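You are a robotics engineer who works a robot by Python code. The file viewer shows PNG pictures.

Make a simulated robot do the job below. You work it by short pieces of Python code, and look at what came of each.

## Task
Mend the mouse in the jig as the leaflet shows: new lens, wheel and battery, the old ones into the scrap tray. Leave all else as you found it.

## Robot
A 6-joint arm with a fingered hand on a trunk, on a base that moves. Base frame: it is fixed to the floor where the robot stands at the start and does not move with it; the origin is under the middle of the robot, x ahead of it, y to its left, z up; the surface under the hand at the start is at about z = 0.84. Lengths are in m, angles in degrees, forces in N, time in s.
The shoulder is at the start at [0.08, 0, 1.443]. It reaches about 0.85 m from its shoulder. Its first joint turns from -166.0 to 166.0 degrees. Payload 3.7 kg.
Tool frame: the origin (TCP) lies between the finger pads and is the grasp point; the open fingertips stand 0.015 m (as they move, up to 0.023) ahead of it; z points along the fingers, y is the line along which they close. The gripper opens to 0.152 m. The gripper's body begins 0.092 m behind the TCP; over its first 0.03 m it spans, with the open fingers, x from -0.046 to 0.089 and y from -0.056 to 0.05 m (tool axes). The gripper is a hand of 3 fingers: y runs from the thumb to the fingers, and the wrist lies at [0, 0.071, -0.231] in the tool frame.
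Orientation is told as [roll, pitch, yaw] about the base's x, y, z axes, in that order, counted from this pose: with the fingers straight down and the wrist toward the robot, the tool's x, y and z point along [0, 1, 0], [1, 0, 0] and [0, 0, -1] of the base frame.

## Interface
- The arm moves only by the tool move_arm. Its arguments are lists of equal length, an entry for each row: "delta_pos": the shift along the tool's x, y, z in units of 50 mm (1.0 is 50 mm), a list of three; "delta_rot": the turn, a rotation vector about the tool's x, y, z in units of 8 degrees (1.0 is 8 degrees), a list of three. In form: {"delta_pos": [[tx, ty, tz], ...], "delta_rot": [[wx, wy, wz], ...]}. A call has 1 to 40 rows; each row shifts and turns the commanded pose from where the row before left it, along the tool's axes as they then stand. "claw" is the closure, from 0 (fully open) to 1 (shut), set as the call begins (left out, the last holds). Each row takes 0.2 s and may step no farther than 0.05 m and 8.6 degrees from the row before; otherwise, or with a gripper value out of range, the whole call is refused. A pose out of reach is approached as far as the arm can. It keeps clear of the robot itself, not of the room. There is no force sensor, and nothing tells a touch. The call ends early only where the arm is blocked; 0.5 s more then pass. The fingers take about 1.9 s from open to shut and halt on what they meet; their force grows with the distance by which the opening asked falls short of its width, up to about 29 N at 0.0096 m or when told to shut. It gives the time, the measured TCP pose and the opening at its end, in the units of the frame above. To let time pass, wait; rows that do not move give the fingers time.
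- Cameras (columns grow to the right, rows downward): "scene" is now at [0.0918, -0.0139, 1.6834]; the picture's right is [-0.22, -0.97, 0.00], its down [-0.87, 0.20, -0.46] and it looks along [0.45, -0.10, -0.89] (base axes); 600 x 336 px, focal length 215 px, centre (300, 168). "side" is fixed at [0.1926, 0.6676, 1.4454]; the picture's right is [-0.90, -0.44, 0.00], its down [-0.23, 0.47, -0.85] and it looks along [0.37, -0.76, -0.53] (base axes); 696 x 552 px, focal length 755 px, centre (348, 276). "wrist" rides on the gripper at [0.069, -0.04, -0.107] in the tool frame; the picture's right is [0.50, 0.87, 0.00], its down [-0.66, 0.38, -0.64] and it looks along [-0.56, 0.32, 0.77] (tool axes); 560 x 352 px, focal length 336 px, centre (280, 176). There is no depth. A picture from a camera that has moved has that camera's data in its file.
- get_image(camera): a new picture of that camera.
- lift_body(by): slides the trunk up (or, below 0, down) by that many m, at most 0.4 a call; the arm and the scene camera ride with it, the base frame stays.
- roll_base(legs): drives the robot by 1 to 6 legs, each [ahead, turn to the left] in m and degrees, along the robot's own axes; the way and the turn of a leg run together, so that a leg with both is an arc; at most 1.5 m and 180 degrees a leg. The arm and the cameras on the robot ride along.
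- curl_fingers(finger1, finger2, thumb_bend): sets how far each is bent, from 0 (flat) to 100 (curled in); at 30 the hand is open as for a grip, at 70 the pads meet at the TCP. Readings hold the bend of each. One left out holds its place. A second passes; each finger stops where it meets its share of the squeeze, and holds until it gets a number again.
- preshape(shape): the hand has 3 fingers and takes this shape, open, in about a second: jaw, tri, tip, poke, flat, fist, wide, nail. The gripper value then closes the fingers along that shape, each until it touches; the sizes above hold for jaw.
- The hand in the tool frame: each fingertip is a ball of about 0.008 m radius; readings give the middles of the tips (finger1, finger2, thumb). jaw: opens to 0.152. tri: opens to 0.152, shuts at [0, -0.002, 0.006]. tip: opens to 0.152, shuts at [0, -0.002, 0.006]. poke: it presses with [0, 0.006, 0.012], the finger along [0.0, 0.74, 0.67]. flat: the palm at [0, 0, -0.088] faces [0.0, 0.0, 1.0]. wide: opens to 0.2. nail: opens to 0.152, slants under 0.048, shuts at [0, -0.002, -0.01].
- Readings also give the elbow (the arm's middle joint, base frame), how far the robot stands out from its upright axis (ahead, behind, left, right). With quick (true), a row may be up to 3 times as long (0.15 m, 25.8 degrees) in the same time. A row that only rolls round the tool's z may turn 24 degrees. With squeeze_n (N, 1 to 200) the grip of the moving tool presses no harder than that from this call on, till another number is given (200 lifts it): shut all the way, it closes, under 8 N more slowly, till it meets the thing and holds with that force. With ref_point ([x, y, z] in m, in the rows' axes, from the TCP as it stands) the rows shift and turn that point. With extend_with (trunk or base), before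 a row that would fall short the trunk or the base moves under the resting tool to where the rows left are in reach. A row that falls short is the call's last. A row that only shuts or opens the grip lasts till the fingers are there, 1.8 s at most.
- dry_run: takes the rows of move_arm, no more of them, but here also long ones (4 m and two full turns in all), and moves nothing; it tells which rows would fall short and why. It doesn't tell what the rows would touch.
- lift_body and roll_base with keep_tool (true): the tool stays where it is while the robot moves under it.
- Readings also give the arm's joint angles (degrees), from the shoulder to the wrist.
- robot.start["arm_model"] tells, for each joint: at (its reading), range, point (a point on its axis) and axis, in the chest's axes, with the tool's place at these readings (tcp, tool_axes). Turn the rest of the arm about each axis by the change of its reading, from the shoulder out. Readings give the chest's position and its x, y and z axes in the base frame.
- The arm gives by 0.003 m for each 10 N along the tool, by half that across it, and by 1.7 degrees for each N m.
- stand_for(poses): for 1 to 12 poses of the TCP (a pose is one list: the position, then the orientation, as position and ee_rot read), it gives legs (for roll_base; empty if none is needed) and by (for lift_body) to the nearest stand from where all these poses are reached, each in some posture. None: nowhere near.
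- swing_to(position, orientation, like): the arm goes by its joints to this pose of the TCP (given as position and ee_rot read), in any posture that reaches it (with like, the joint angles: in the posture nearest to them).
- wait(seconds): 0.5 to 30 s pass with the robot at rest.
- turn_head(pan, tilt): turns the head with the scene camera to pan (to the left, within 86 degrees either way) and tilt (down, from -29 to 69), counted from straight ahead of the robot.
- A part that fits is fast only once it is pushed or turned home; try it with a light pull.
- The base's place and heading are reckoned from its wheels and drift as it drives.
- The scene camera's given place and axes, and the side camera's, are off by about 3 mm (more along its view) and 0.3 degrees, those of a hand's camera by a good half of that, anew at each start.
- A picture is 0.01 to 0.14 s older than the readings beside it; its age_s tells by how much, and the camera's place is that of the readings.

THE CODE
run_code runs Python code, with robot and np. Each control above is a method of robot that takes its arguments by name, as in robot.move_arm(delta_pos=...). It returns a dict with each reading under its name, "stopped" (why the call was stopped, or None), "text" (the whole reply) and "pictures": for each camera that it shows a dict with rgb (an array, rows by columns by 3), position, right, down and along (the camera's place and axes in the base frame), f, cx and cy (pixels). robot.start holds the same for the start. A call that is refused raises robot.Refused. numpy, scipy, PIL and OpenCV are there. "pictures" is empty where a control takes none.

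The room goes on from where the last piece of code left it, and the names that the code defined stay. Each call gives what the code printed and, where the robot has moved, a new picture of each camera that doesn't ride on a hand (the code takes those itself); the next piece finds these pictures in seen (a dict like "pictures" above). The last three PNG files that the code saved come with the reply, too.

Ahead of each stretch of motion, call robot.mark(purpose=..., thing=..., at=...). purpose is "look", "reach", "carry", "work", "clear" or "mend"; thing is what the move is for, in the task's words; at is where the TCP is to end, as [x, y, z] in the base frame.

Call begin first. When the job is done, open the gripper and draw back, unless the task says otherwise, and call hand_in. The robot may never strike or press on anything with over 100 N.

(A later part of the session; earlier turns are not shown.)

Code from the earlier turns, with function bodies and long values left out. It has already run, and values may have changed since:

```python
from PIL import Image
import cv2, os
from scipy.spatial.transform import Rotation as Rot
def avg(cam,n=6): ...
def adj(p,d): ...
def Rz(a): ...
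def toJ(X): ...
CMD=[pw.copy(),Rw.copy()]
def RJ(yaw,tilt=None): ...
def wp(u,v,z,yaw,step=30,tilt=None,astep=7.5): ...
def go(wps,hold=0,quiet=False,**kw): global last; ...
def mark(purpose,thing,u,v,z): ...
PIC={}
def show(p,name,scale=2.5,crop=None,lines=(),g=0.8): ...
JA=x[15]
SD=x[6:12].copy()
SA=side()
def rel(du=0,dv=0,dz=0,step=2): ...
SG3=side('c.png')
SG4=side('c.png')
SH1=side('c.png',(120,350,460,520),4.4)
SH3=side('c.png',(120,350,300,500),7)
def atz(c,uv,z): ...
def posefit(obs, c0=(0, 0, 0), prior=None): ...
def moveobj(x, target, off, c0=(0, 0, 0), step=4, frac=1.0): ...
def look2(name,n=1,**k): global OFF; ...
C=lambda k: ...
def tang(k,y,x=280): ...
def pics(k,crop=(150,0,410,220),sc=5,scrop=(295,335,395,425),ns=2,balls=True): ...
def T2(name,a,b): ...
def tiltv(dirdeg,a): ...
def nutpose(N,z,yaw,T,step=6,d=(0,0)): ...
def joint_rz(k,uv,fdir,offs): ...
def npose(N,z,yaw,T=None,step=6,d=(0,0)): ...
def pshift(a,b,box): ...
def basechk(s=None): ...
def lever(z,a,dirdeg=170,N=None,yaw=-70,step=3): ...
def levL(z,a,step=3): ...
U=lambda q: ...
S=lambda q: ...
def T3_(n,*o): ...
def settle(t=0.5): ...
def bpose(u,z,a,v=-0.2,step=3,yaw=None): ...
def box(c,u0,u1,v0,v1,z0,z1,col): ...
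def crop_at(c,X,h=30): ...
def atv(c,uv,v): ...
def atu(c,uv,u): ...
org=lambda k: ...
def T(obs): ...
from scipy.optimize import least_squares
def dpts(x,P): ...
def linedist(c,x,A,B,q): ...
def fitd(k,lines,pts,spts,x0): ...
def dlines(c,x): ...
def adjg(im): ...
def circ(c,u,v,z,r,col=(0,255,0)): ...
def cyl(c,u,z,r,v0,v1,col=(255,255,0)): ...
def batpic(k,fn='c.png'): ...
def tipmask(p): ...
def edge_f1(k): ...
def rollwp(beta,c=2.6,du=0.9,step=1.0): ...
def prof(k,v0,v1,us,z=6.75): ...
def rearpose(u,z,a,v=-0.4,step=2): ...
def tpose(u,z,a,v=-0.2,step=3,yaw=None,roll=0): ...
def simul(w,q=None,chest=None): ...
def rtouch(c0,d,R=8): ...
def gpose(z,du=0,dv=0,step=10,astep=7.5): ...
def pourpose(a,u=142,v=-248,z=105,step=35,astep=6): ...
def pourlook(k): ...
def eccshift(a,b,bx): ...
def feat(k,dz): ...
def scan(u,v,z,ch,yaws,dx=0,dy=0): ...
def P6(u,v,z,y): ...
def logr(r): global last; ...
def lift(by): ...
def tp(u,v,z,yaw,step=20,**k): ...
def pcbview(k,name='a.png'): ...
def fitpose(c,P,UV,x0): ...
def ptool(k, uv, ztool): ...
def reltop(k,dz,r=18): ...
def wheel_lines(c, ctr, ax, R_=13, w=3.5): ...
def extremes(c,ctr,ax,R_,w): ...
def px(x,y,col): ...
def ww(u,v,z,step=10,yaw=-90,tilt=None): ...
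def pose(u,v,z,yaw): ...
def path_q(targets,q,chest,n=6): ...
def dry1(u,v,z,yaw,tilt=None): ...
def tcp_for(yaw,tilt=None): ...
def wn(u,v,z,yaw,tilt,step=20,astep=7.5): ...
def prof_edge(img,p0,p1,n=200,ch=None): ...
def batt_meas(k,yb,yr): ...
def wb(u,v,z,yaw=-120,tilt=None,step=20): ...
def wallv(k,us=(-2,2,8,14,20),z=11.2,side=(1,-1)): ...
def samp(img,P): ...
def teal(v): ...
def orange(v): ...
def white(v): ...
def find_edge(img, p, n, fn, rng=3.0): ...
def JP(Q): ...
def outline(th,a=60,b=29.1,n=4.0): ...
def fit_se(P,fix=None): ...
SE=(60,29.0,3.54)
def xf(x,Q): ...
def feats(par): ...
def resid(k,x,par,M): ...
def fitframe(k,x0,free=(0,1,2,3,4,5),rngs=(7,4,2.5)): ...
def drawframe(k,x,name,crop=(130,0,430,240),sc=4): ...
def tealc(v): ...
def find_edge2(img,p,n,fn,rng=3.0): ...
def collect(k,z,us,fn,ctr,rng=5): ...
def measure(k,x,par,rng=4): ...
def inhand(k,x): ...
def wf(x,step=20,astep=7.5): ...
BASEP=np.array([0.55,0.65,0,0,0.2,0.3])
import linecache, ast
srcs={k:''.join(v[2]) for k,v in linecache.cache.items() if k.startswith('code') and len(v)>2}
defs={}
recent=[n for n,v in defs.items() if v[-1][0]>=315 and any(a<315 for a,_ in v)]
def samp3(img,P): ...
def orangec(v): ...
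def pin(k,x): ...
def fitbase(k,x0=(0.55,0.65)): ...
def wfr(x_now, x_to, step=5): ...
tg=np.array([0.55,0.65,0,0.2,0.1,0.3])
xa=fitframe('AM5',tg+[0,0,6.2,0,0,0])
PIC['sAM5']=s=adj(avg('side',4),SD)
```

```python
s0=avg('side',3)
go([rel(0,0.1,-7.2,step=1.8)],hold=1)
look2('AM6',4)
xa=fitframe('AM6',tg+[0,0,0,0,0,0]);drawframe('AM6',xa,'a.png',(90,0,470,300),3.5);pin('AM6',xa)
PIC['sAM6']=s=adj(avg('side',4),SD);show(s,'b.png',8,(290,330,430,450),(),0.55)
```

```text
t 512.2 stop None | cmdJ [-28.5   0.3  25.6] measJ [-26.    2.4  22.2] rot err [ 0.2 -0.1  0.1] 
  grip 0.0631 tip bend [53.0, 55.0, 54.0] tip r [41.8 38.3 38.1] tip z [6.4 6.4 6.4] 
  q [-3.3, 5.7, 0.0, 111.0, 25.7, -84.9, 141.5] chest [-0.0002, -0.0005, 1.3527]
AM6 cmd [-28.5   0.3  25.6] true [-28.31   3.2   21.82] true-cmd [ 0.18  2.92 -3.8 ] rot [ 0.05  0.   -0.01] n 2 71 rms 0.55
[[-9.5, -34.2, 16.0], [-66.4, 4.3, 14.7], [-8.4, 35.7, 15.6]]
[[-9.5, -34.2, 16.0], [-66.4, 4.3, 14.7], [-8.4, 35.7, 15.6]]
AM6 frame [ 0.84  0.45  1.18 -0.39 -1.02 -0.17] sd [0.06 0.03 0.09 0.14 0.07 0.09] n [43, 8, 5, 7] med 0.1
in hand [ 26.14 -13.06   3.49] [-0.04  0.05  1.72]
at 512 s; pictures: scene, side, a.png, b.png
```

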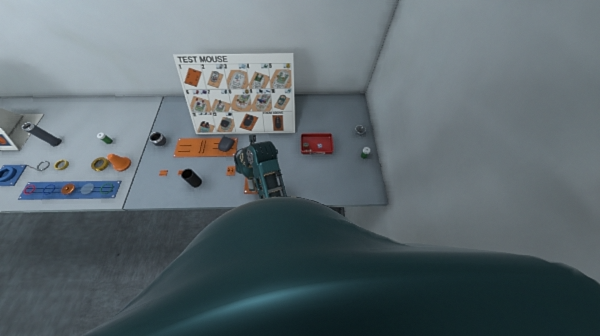

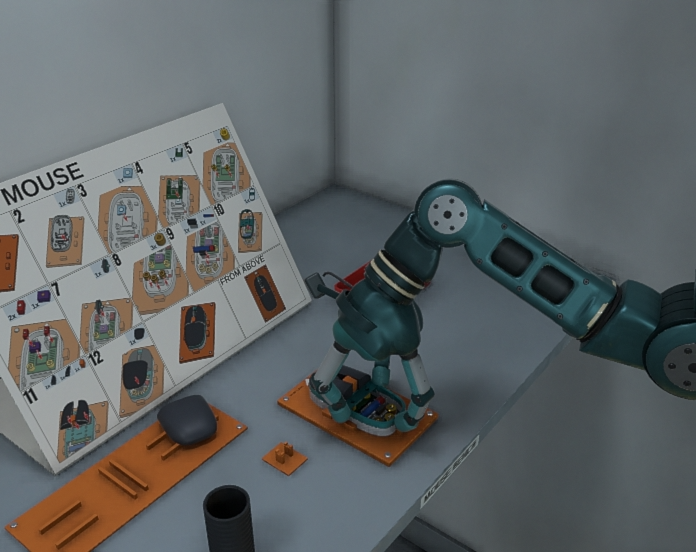

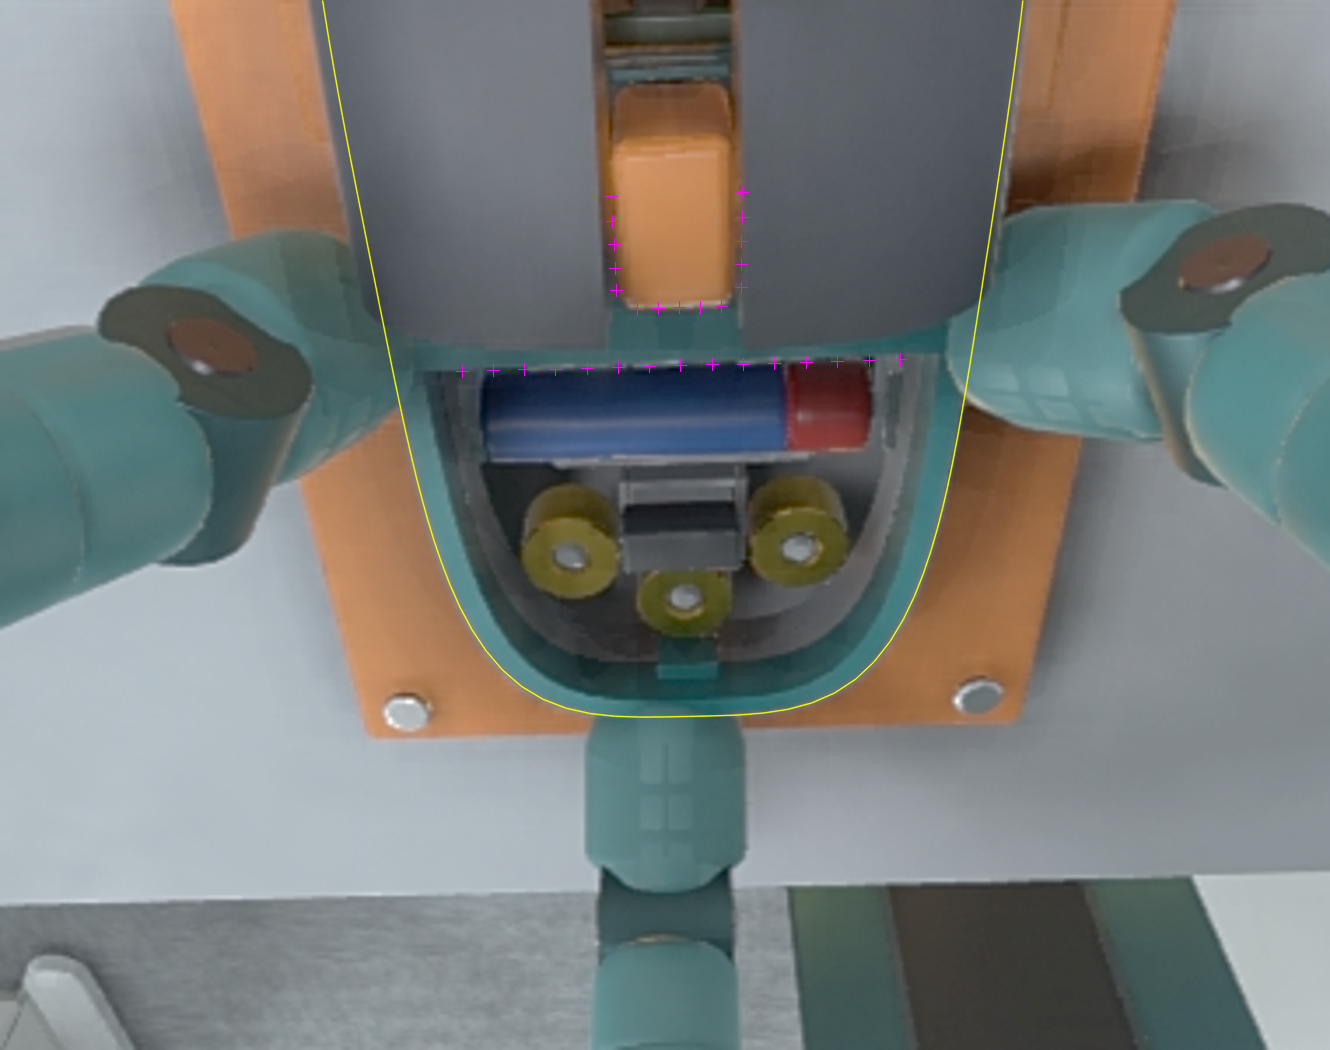

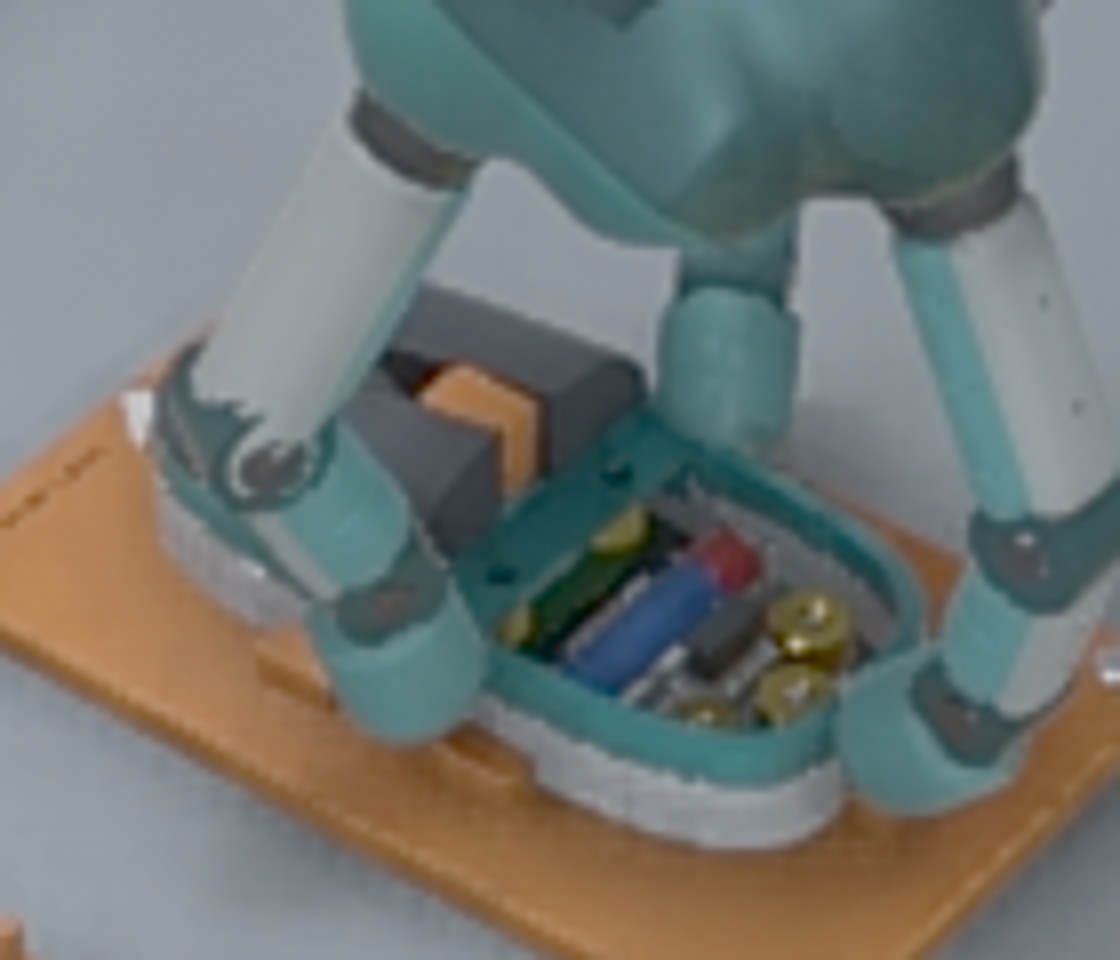

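```python
mark('work','frame',-28,3,20)
go([wfr(xa,[0.7,0.5,-2.6,0,0.6,0.0],1.2)],hold=1)
look2('AM7',4)
xa=fitframe('AM7',tg+[0,0,0,0,0,0]);drawframe('AM7',xa,'a.png',(90,0,470,300),3.5);pin('AM7',xa)
PIC['sAM7']=s=adj(avg('side',6),SD);show(s,'b.png',8,(290,330,430,450),(),0.55)
```

```text
t 513.5 stop None | cmdJ [-28.4   0.2  22.7] measJ [-27.3   2.1  22. ] rot err [ 0.4 -0.5 -0.2] 
  grip 0.0635 tip bend [53.0, 55.0, 53.0] tip r [41.8 38.3 38.3] tip z [6.4 6.4 4.9] 
  q [-2.7, 6.5, 0.0, 109.8, 26.8, -85.6, 141.7] chest [-0.0009, -0.0006, 1.3527]
AM7 cmd [-28.4   0.2  22.7] true [-27.97   3.31  20.79] true-cmd [ 0.46  3.12 -1.88] rot [ 0.07 -0.06 -0.13] n 2 68 rms 0.66
[[-9.3, -34.1, 14.2], [-66.3, 4.5, 14.7], [-7.2, 35.5, 15.7]]
[[-9.3, -34.1, 14.2], [-66.3, 4.5, 14.7], [-7.2, 35.5, 15.7]]
AM7 frame [ 0.85  0.61 -0.03  0.11  0.21  0.19] sd [0.07 0.03 0.1  0.16 0.07 0.11] n [43, 5, 5, 7] med 0.13
in hand [ 25.94 -12.92   2.87] [ 0.04 -0.28  2.03]
at 513 s; pictures: scene, side, a.png, b.png
```

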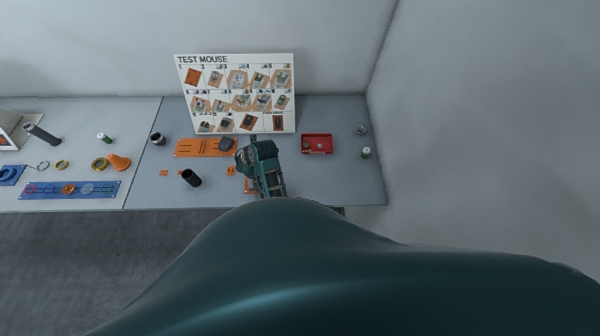

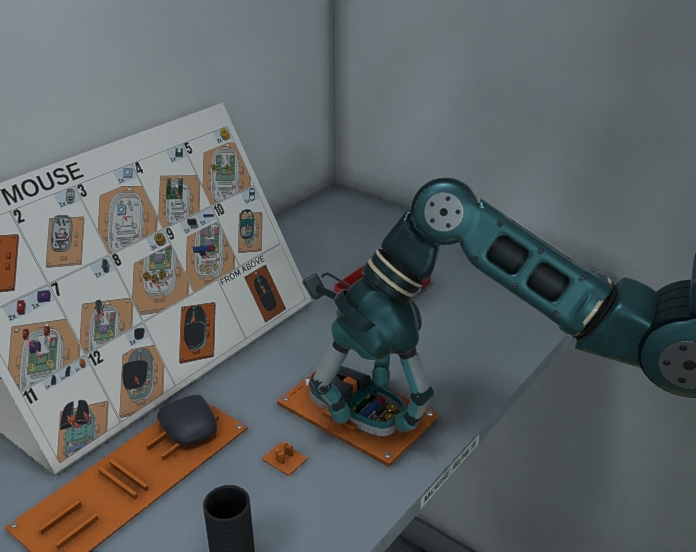

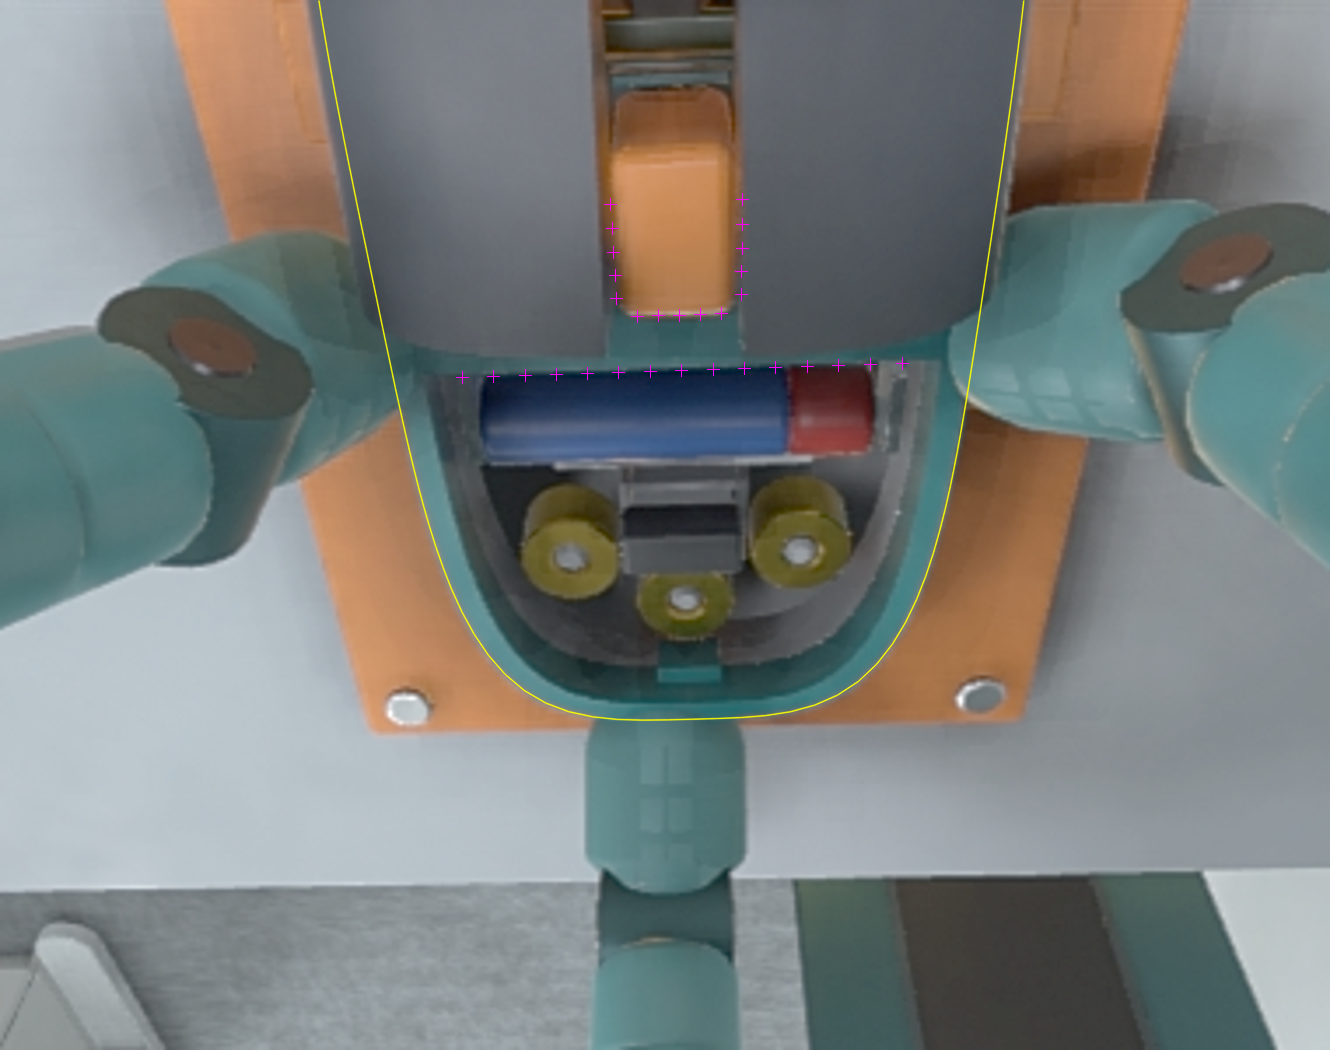

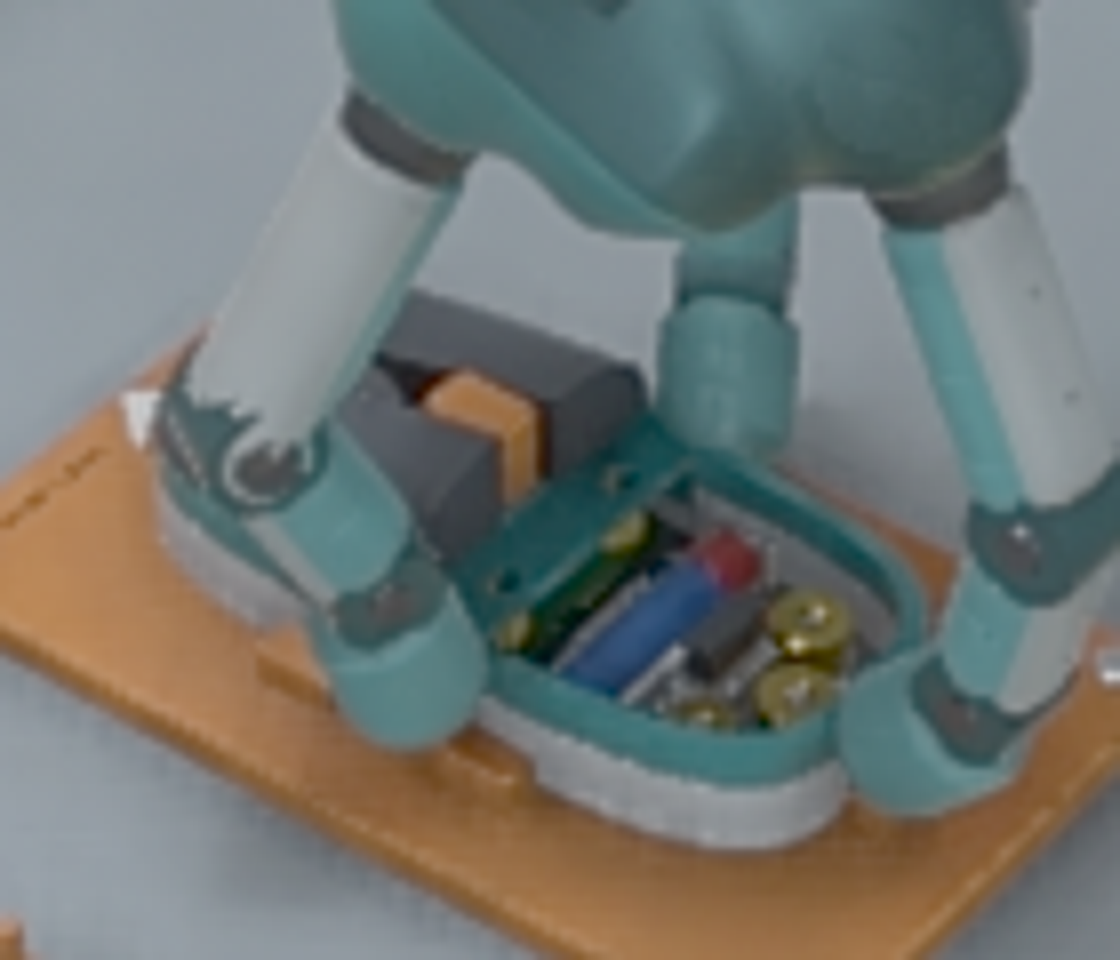

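```python
go([rel(0,0,2.0,step=2)],hold=2,claw=0.52,quiet=True)
s0=avg('side',4)
go([wp(-28.6,0.4,27.9,-121.8,step=3.5)],hold=0,quiet=True)
go([],hold=1,claw=1.0,squeeze_n=7)
look2('AM8',3)
xa=fitframe('AM8',tg+[0,0,0,0,0,0]);s1=avg('side',4)
BOX2={'rearL':(360,425,392,440),'frontL':(309,392,325,408)}
print({k:pshift(s0,s1,b) for k,b in BOX2.items()})
go([rel(0,0,3.2,step=1.6)],hold=1)
look2('AM9',4)
xb=fitframe('AM9',xa+[0,0,2,0,0,0]);drawframe('AM9',xb,'a.png',(90,0,470,300),3.5)
PIC['sAM9']=s=adj(avg('side',6),SD)
print({k:pshift(s1,s,b) for k,b in BOX2.items()})
Image.fromarray(np.hstack([show(q,None,7,(300,350,425,450),(),0.55) for q in (s1,s)])).save('b.png')
```

```text
t 516.2 stop None | cmdJ [-28.6   0.4  27.9] measJ [-26.8   2.1  24.1] rot err [ 0.4 -0.1 -0.2] 
  grip 0.0634 tip bend [52.0, 55.0, 53.0] tip r [41.5 37.3 40. ] tip z [5.1 6.4 5.6] 
  q [-2.7, 6.3, 0.0, 110.6, 26.7, -85.9, 141.9] chest [-0.0005, 0.0011, 1.3514]
AM8 cmd [-28.6   0.4  27.9] true [-28.69   3.16  23.19] true-cmd [-0.09  2.76 -4.71] rot [ 0.09 -0.   -0.04] n 2 69 rms 0.59
[[-9.4, -33.6, 18.0], [-66.0, 4.2, 16.8], [-7.7, 37.2, 17.6]]
[[-9.4, -33.6, 18.0], [-66.0, 4.2, 16.8], [-7.7, 37.2, 17.6]]
AM8 frame [ 0.84  0.75  0.28 -0.31 -0.01  0.04] sd [0.06 0.04 0.11 0.14 0.07 0.1 ] n [44, 9, 5, 10] med 0.11
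{'rearL': (-0.17, 0.0, 0.98), 'frontL': (-1.0, -1.17, 0.57)}
t 517.1 stop None | cmdJ [-28.6   0.4  31.1] measJ [-29.1   2.3  27.3] rot err [ 0.4 -0.1 -0.1] 
  grip 0.0618 tip bend [52.0, 56.0, 54.0] tip r [41.5 35.8 36.9] tip z [5.1 5.1 4.3] 
  q [-2.7, 6.4, 0.0, 111.3, 26.7, -86.5, 142.2] chest [-0.0007, 0.0014, 1.3514]
AM9 cmd [-28.6   0.4  31.1] true [-29.52   3.3   26.56] true-cmd [-0.92  2.9  -4.54] rot [ 0.13 -0.   -0.02] n 2 61 rms 0.65
[[-10.2, -33.4, 21.4], [-65.3, 3.9, 21.5], [-10.2, 34.7, 22.3]]
[[-10.2, -33.4, 21.4], [-65.3, 3.9, 21.5], [-10.2, 34.7, 22.3]]
AM9 frame [ 1.17  1.1   1.99 -2.91  1.19 -0.15] sd [0.08 0.04 0.14 0.15 0.09 0.1 ] n [41, 14, 5, 10] med 0.24
{'rearL': (-0.67, -1.33, 0.97), 'frontL': (4.33, 2.67, 0.83)}
at 517 s; pictures: scene, side, a.png, b.png
```

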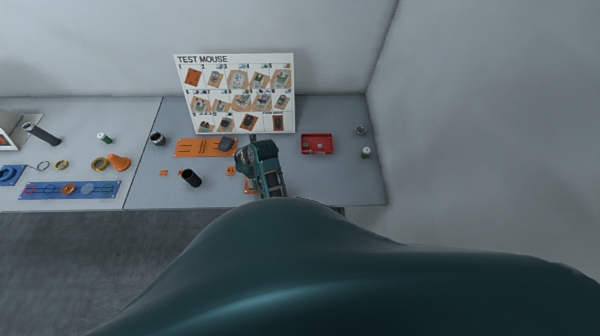

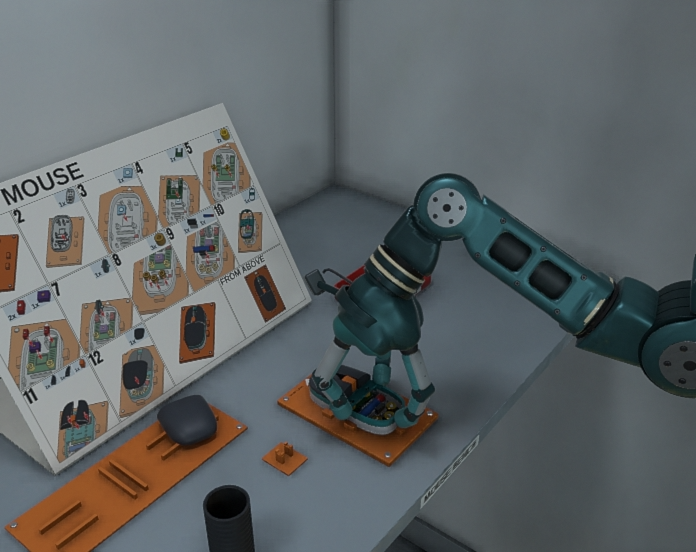

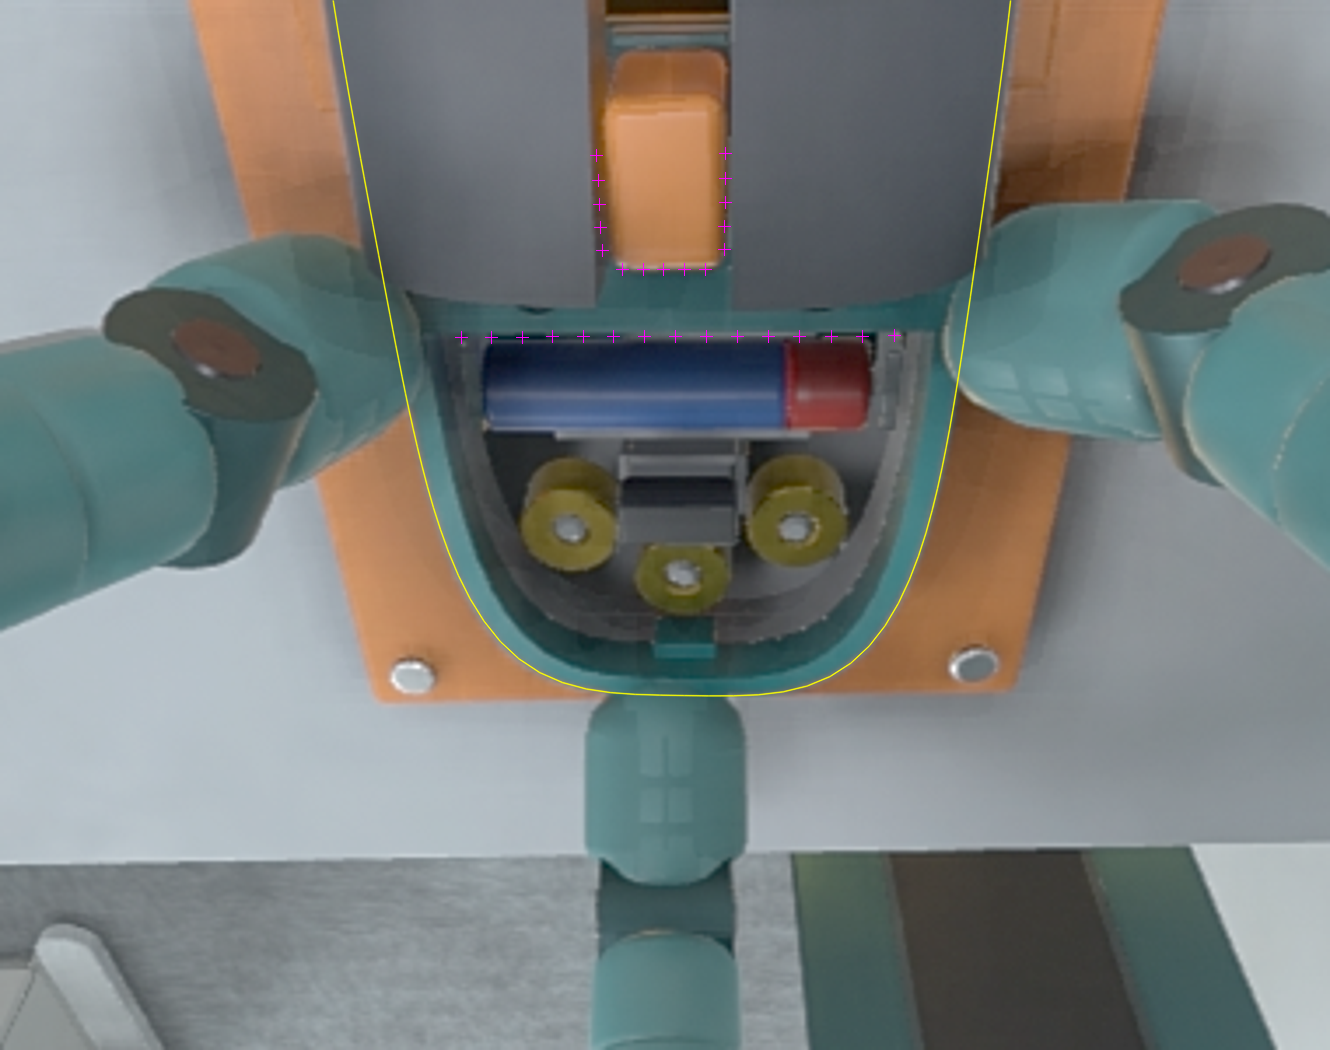

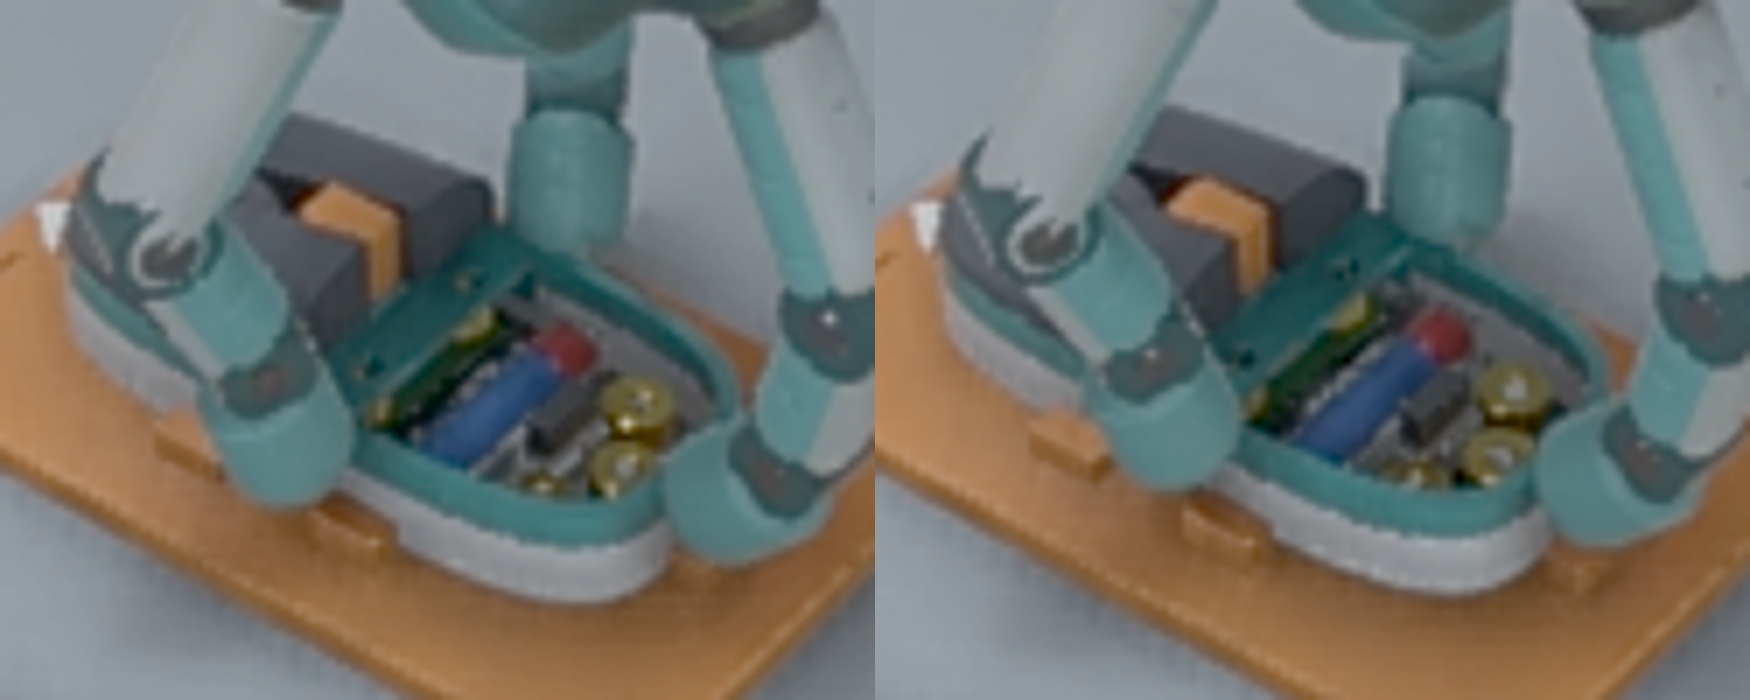

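```python
go([rel(0.3,0,-4.0,step=2)],hold=1,quiet=True)
mark('clear','frame',-25,5,48)
go([],hold=1,claw=0.45)
look2('AN0',4)
xa=fitframe('AN0',tg);drawframe('AN0',xa,'a.png',(90,0,470,300),3.5)
for k in ['A1','A2','A3','A4','B0','B1','B2','B3','B4','B5','C0','C1','C2','C3','D0','D1','D2','D3','D4','E0','E1','E2','E3','F0','F1','F2','F3','G0','G1','G2','G3','G4','H0','H1','H2','H3']:
    if k in PIC and 'tool' in PIC[k]:
        r=PIC[k]['read'];f=np.array(r['fingertips'])*1e3;t,R=PIC[k]['tool']
        RJ_=Rz(JA).T@R
        print(k,r['clock'],r['shape'],'true',toJ(t).round(1),'yaw %.1f'%np.degrees(np.arctan2(RJ_[1,1],RJ_[0,1])),'zaxis',RJ_[:2,2].round(2),'r',np.hypot(f[:,0],f[:,1]).round(1),'z',f[:,2].round(1),'S'+k in globals())
```

```text
t 519.0 stop None | cmdJ [-28.3   0.4  27.1] measJ [-27.1   3.4  23.4] rot err [ 0.3 -0.2 -0.2] 
  grip 0.0839 tip bend [48.0, 48.0, 48.0] tip r [51.2 50.8 50. ] tip z [5.8 6.1 7.3] 
  q [-2.8, 6.4, 0.0, 110.5, 26.6, -85.7, 141.9] chest [-0.0007, 0.0003, 1.3516]
AN0 cmd [-28.3   0.4  27.1] true [-28.47   3.99  23.14] true-cmd [-0.17  3.59 -3.96] rot [ 0.21 -0.02 -0.03] n 2 75 rms 0.67
[[-4.3, -41.1, 17.2], [-79.3, 6.0, 17.0], [-2.1, 46.5, 16.0]]
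[[-4.3, -41.1, 17.2], [-79.3, 6.0, 17.0], [-2.1, 46.5, 16.0]]
AN0 frame [ 0.84  0.48  0.16 -0.04  0.09  0.  ] sd [0.05 0.03 0.08 0.11 0.05 0.07] n [57, 7, 5, 6] med 0.12
A1 4.6 jaw true [-28.    0.4  62.6] yaw -120.1 zaxis [-0. -0.] r [52.4 52.3 54.6] z [6.1 6.  6.2] False
A2 5.9 jaw true [-34.4   0.6  31.7] yaw -120.0 zaxis [-0.  0.] r [52.4 52.3 52. ] z [6.1 6.  6.1] False
A3 7.6 jaw true [-34.8   0.4  32. ] yaw -120.1 zaxis [-0. -0.] r [40.7 31.5 40.4] z [6.1 7.5 5.9] False
A4 9.7 jaw true [-33.7   0.3  41.9] yaw -120.1 zaxis [-0. -0.] r [31.2 20.1 31.2] z [5.2 4.  5.2] False
B0 11.9 jaw true [-34.4   0.5  27.9] yaw -120.0 zaxis [-0.  0.] r [50.2 49.8 49.6] z [6.2 5.8 6.2] False
B1 13.2 jaw true [-34.3   0.3  28.2] yaw -120.0 zaxis [-0.  0.] r [41.5 36.3 41.3] z [7.5 6.  6.1] False
B2 14.1 jaw true [-35.7   1.1  31.3] yaw -120.0 zaxis [-0.  0.] r [37.4 27.9 36.8] z [4.7 5.2 4.7] False
B3 14.9 jaw true [-36.3   1.3  33.2] yaw -119.9 zaxis [-0.  0.] r [37.4 26.4 36.8] z [4.7 5.2 4.7] False
B4 16.5 jaw true [-34.4   1.5  29.7] yaw -120.1 zaxis [-0.  0.] r [37.4 23.8 35.9] z [4.7 3.5 4.8] False
B5 19.2 jaw true [-34.5   1.2  27.9] yaw -120.0 zaxis [-0.  0.] r [50.2 50.8 51.1] z [5.5 6.1 5.5] False
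C0 20.9 fingers true [-33.8   0.6  30.1] yaw -120.0 zaxis [-0.  0.] r [39.2 34.  38.9] z [6.8 6.4 7.5] True
C1 21.8 fingers true [-34.7  -0.   31.5] yaw -120.0 zaxis [-0. -0.] r [39.2 34.  38.9] z [6.8 6.4 7.5] True
C2 22.6 fingers true [-34.5   0.2  34.3] yaw -120.0 zaxis [-0.  0.] r [39.4 34.  38.9] z [6.9 6.4 7.5] True
C3 23.7 fingers true [-33.8   0.2  30.4] yaw -120.0 zaxis [0. 0.] r [39.4 34.  38.4] z [6.9 6.4 5.9] False
D0 25.5 fingers true [-35.2  -0.2  32.7] yaw -120.0 zaxis [-0.  0.] r [44.  36.5 45. ] z [5.8 5.6 5.6] False
D1 26.4 fingers true [-35.1  -0.   32.7] yaw -120.0 zaxis [-0.  0.] r [41.6 30.8 40.7] z [6.2 5.6 6.2] True
D2 26.4 fingers true [-35.1  -0.   32.7] yaw -120.0 zaxis [-0.  0.] r [41.6 30.8 40.7] z [6.2 5.6 6.2] False
D3 28.4 fingers true [-35.2   0.1  33.2] yaw -120.0 zaxis [-0.  0.] r [39.9 31.1 40.3] z [6.2 9.  8.8] True
D4 29.5 fingers true [-33.9   0.5  36.9] yaw -120.0 zaxis [-0.  0.] r [38.4 28.6 38.6] z [5.8 6.1 5.4] True
E0 31.4 fingers true [-30.8  -0.3  26.5] yaw -120.0 zaxis [-0.  0.] r [47.9 42.2 47.9] z [5.8 6.2 5.8] False
E1 32.9 fingers true [-30.9   0.4  26.9] yaw -120.0 zaxis [-0.  0.] r [39.8 35.9 39. ] z [6.2 6.2 6.4] True
E2 34.0 fingers true [-31.   -2.2  27. ] yaw -115.6 zaxis [-0.  0.] r [39.8 35.9 41.4] z [6.2 5.1 6.5] True
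E3 35.0 fingers true [-30.4  -1.7  28.8] yaw -115.5 zaxis [-0.  0.] r [39.8 35.5 40. ] z [6.2 6.1 6. ] True
F0 38.0 fingers true [-31.4   0.3  30.9] yaw -120.0 zaxis [-0.  0.] r [47.6 40.  47.5] z [6.6 5.3 6.1] True
F1 39.4 fingers true [-31.6   0.6  31.4] yaw -119.9 zaxis [-0.  0.] r [40.5 31.6 37.7] z [7.2 4.9 6. ] False
F2 40.7 fingers true [-30.8   0.3  36.5] yaw -120.0 zaxis [-0.  0.] r [40.2 38.3 41.9] z [4.8 7.9 7. ] True
F3 41.2 fingers true [-31.    0.4  36.6] yaw -120.0 zaxis [-0.  0.] r [38.1 34.1 38.7] z [6.2 6.3 5.7] False
G0 42.9 fingers true [-33.7  -1.   29.1] yaw -116.9 zaxis [-0.  0.] r [46.2 38.1 45.8] z [6.1 6.1 5.6] False
G1 44.4 fingers true [-33.   -0.5  30. ] yaw -116.9 zaxis [0. 0.] r [39.2 33.1 39.1] z [7.1 6.6 7.2] False
G2 46.3 fingers true [-33.2   1.9  31.1] yaw -123.6 zaxis [-0.  0.] r [39.2 32.1 38. ] z [7.1 5.4 6.2] True
G3 47.4 fingers true [-33.6   2.1  34.3] yaw -124.3 zaxis [-0. -0.] r [39.2 32.1 38. ] z [7.1 5.4 6.2] True
G4 49.3 fingers true [-33.5   2.4  46.3] yaw -121.0 zaxis [-0. -0.] r [39.2 32.1 38. ] z [7.1 5.4 6.2] True
H0 52.2 fingers true [39.3 87.7 72. ] yaw -132.1 zaxis [0. 0.] r [39.2 32.1 38. ] z [7.1 5.4 6.2] False
H1 53.6 fingers true [120.4 143.1  29.4] yaw -142.0 zaxis [0. 0.] r [39.2 32.1 38. ] z [7.1 5.4 6.2] True
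H2 54.8 fingers true [123.5 144.8  15.1] yaw -142.0 zaxis [0. 0.] r [40.5 34.  38.5] z [5.6 6.3 6.4] False
H3 55.9 fingers true [122.3 144.2  12.1] yaw -142.0 zaxis [0. 0.] r [46.  40.5 46.7] z [5.6 5.4 6.2] True
at 519 s; pictures: scene, side, a.png
```

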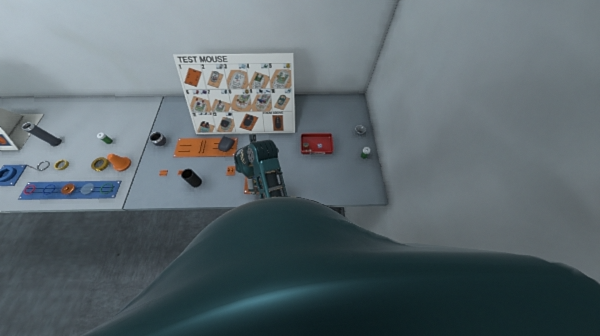

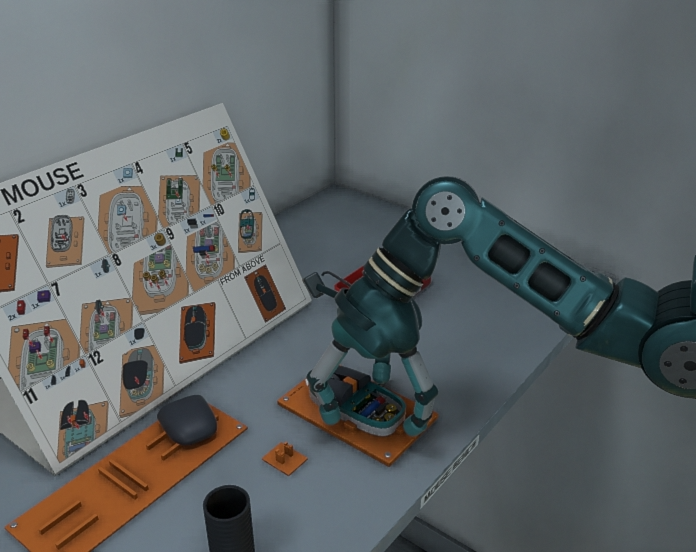

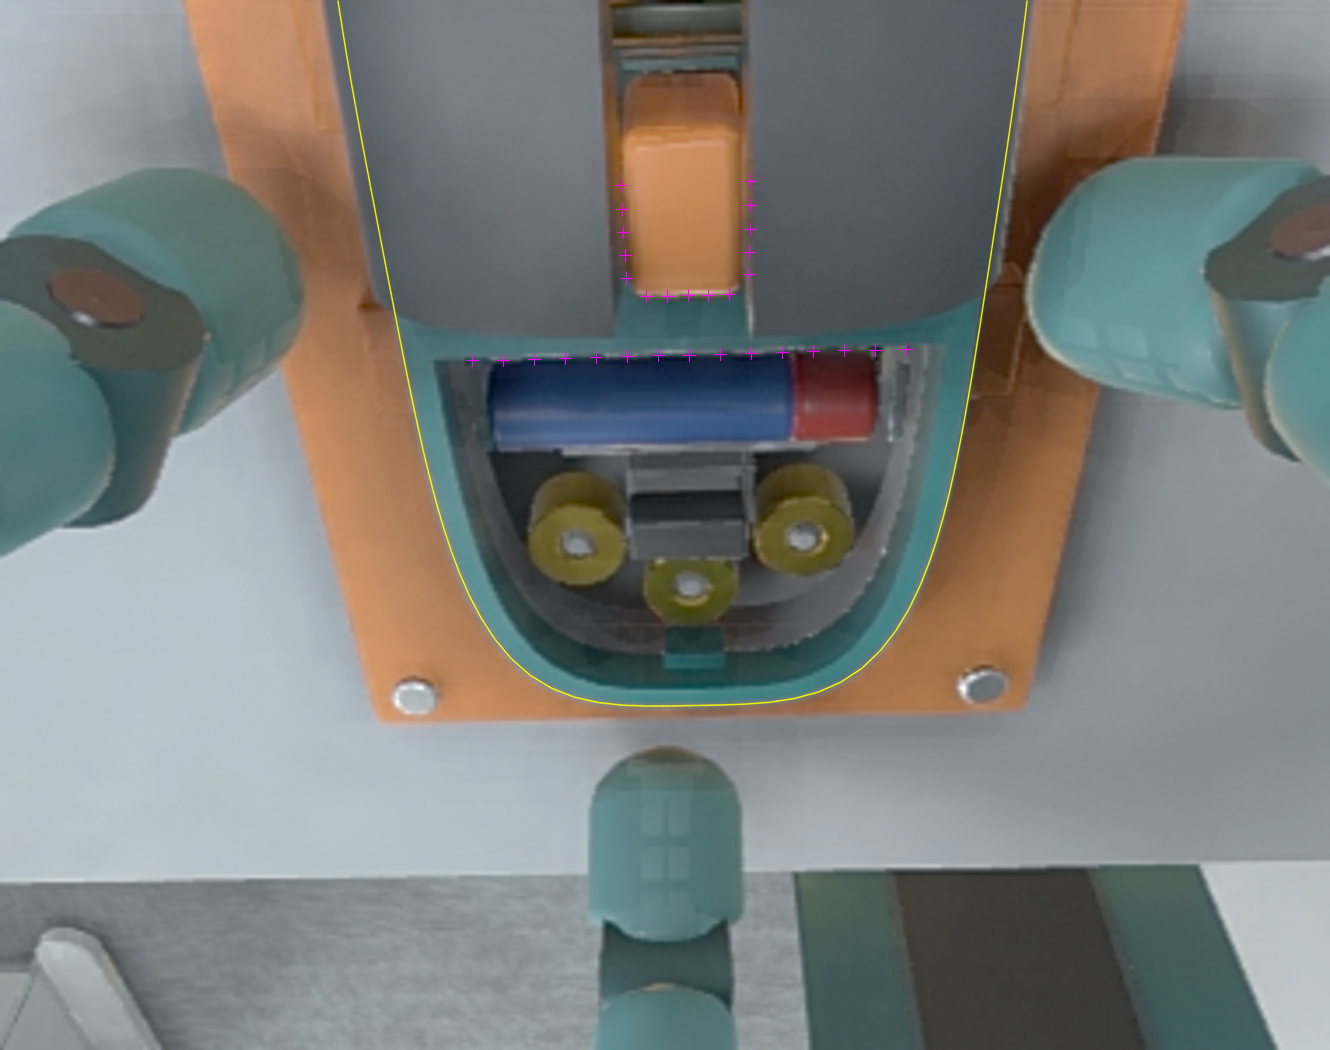

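```python
ims=[]
for k in ['A1','A2','B0','G4','H1','H3']:
    im=show(PIC[k],None,1.7,(105,0,455,300),(),0.55);cv2.putText(im,k,(5,20),0,0.7,(255,255,0),2);ims.append(im)
Image.fromarray(np.vstack([np.hstack(ims[i:i+3]) for i in (0,3)])).save('a.png')
ims=[]
for nm,q,cr in [('SA',SA,(290,330,430,450)),('SG3',SG3,(290,330,430,450)),('SG4',SG4,(290,330,430,450)),('SH1',SH1,(120,340,260,460)),('SH3',SH3,(120,340,260,460)),('now',avg('side',6),(120,340,260,460))]:
    im=show(q,None,4.2,cr,(),0.55);cv2.putText(im,nm,(5,20),0,0.7,(255,255,0),2);ims.append(im)
Image.fromarray(np.vstack([np.hstack(ims[i:i+3]) for i in (0,3)])).save('b.png')
```

```text
at 519 s; pictures: a.png, b.png
```

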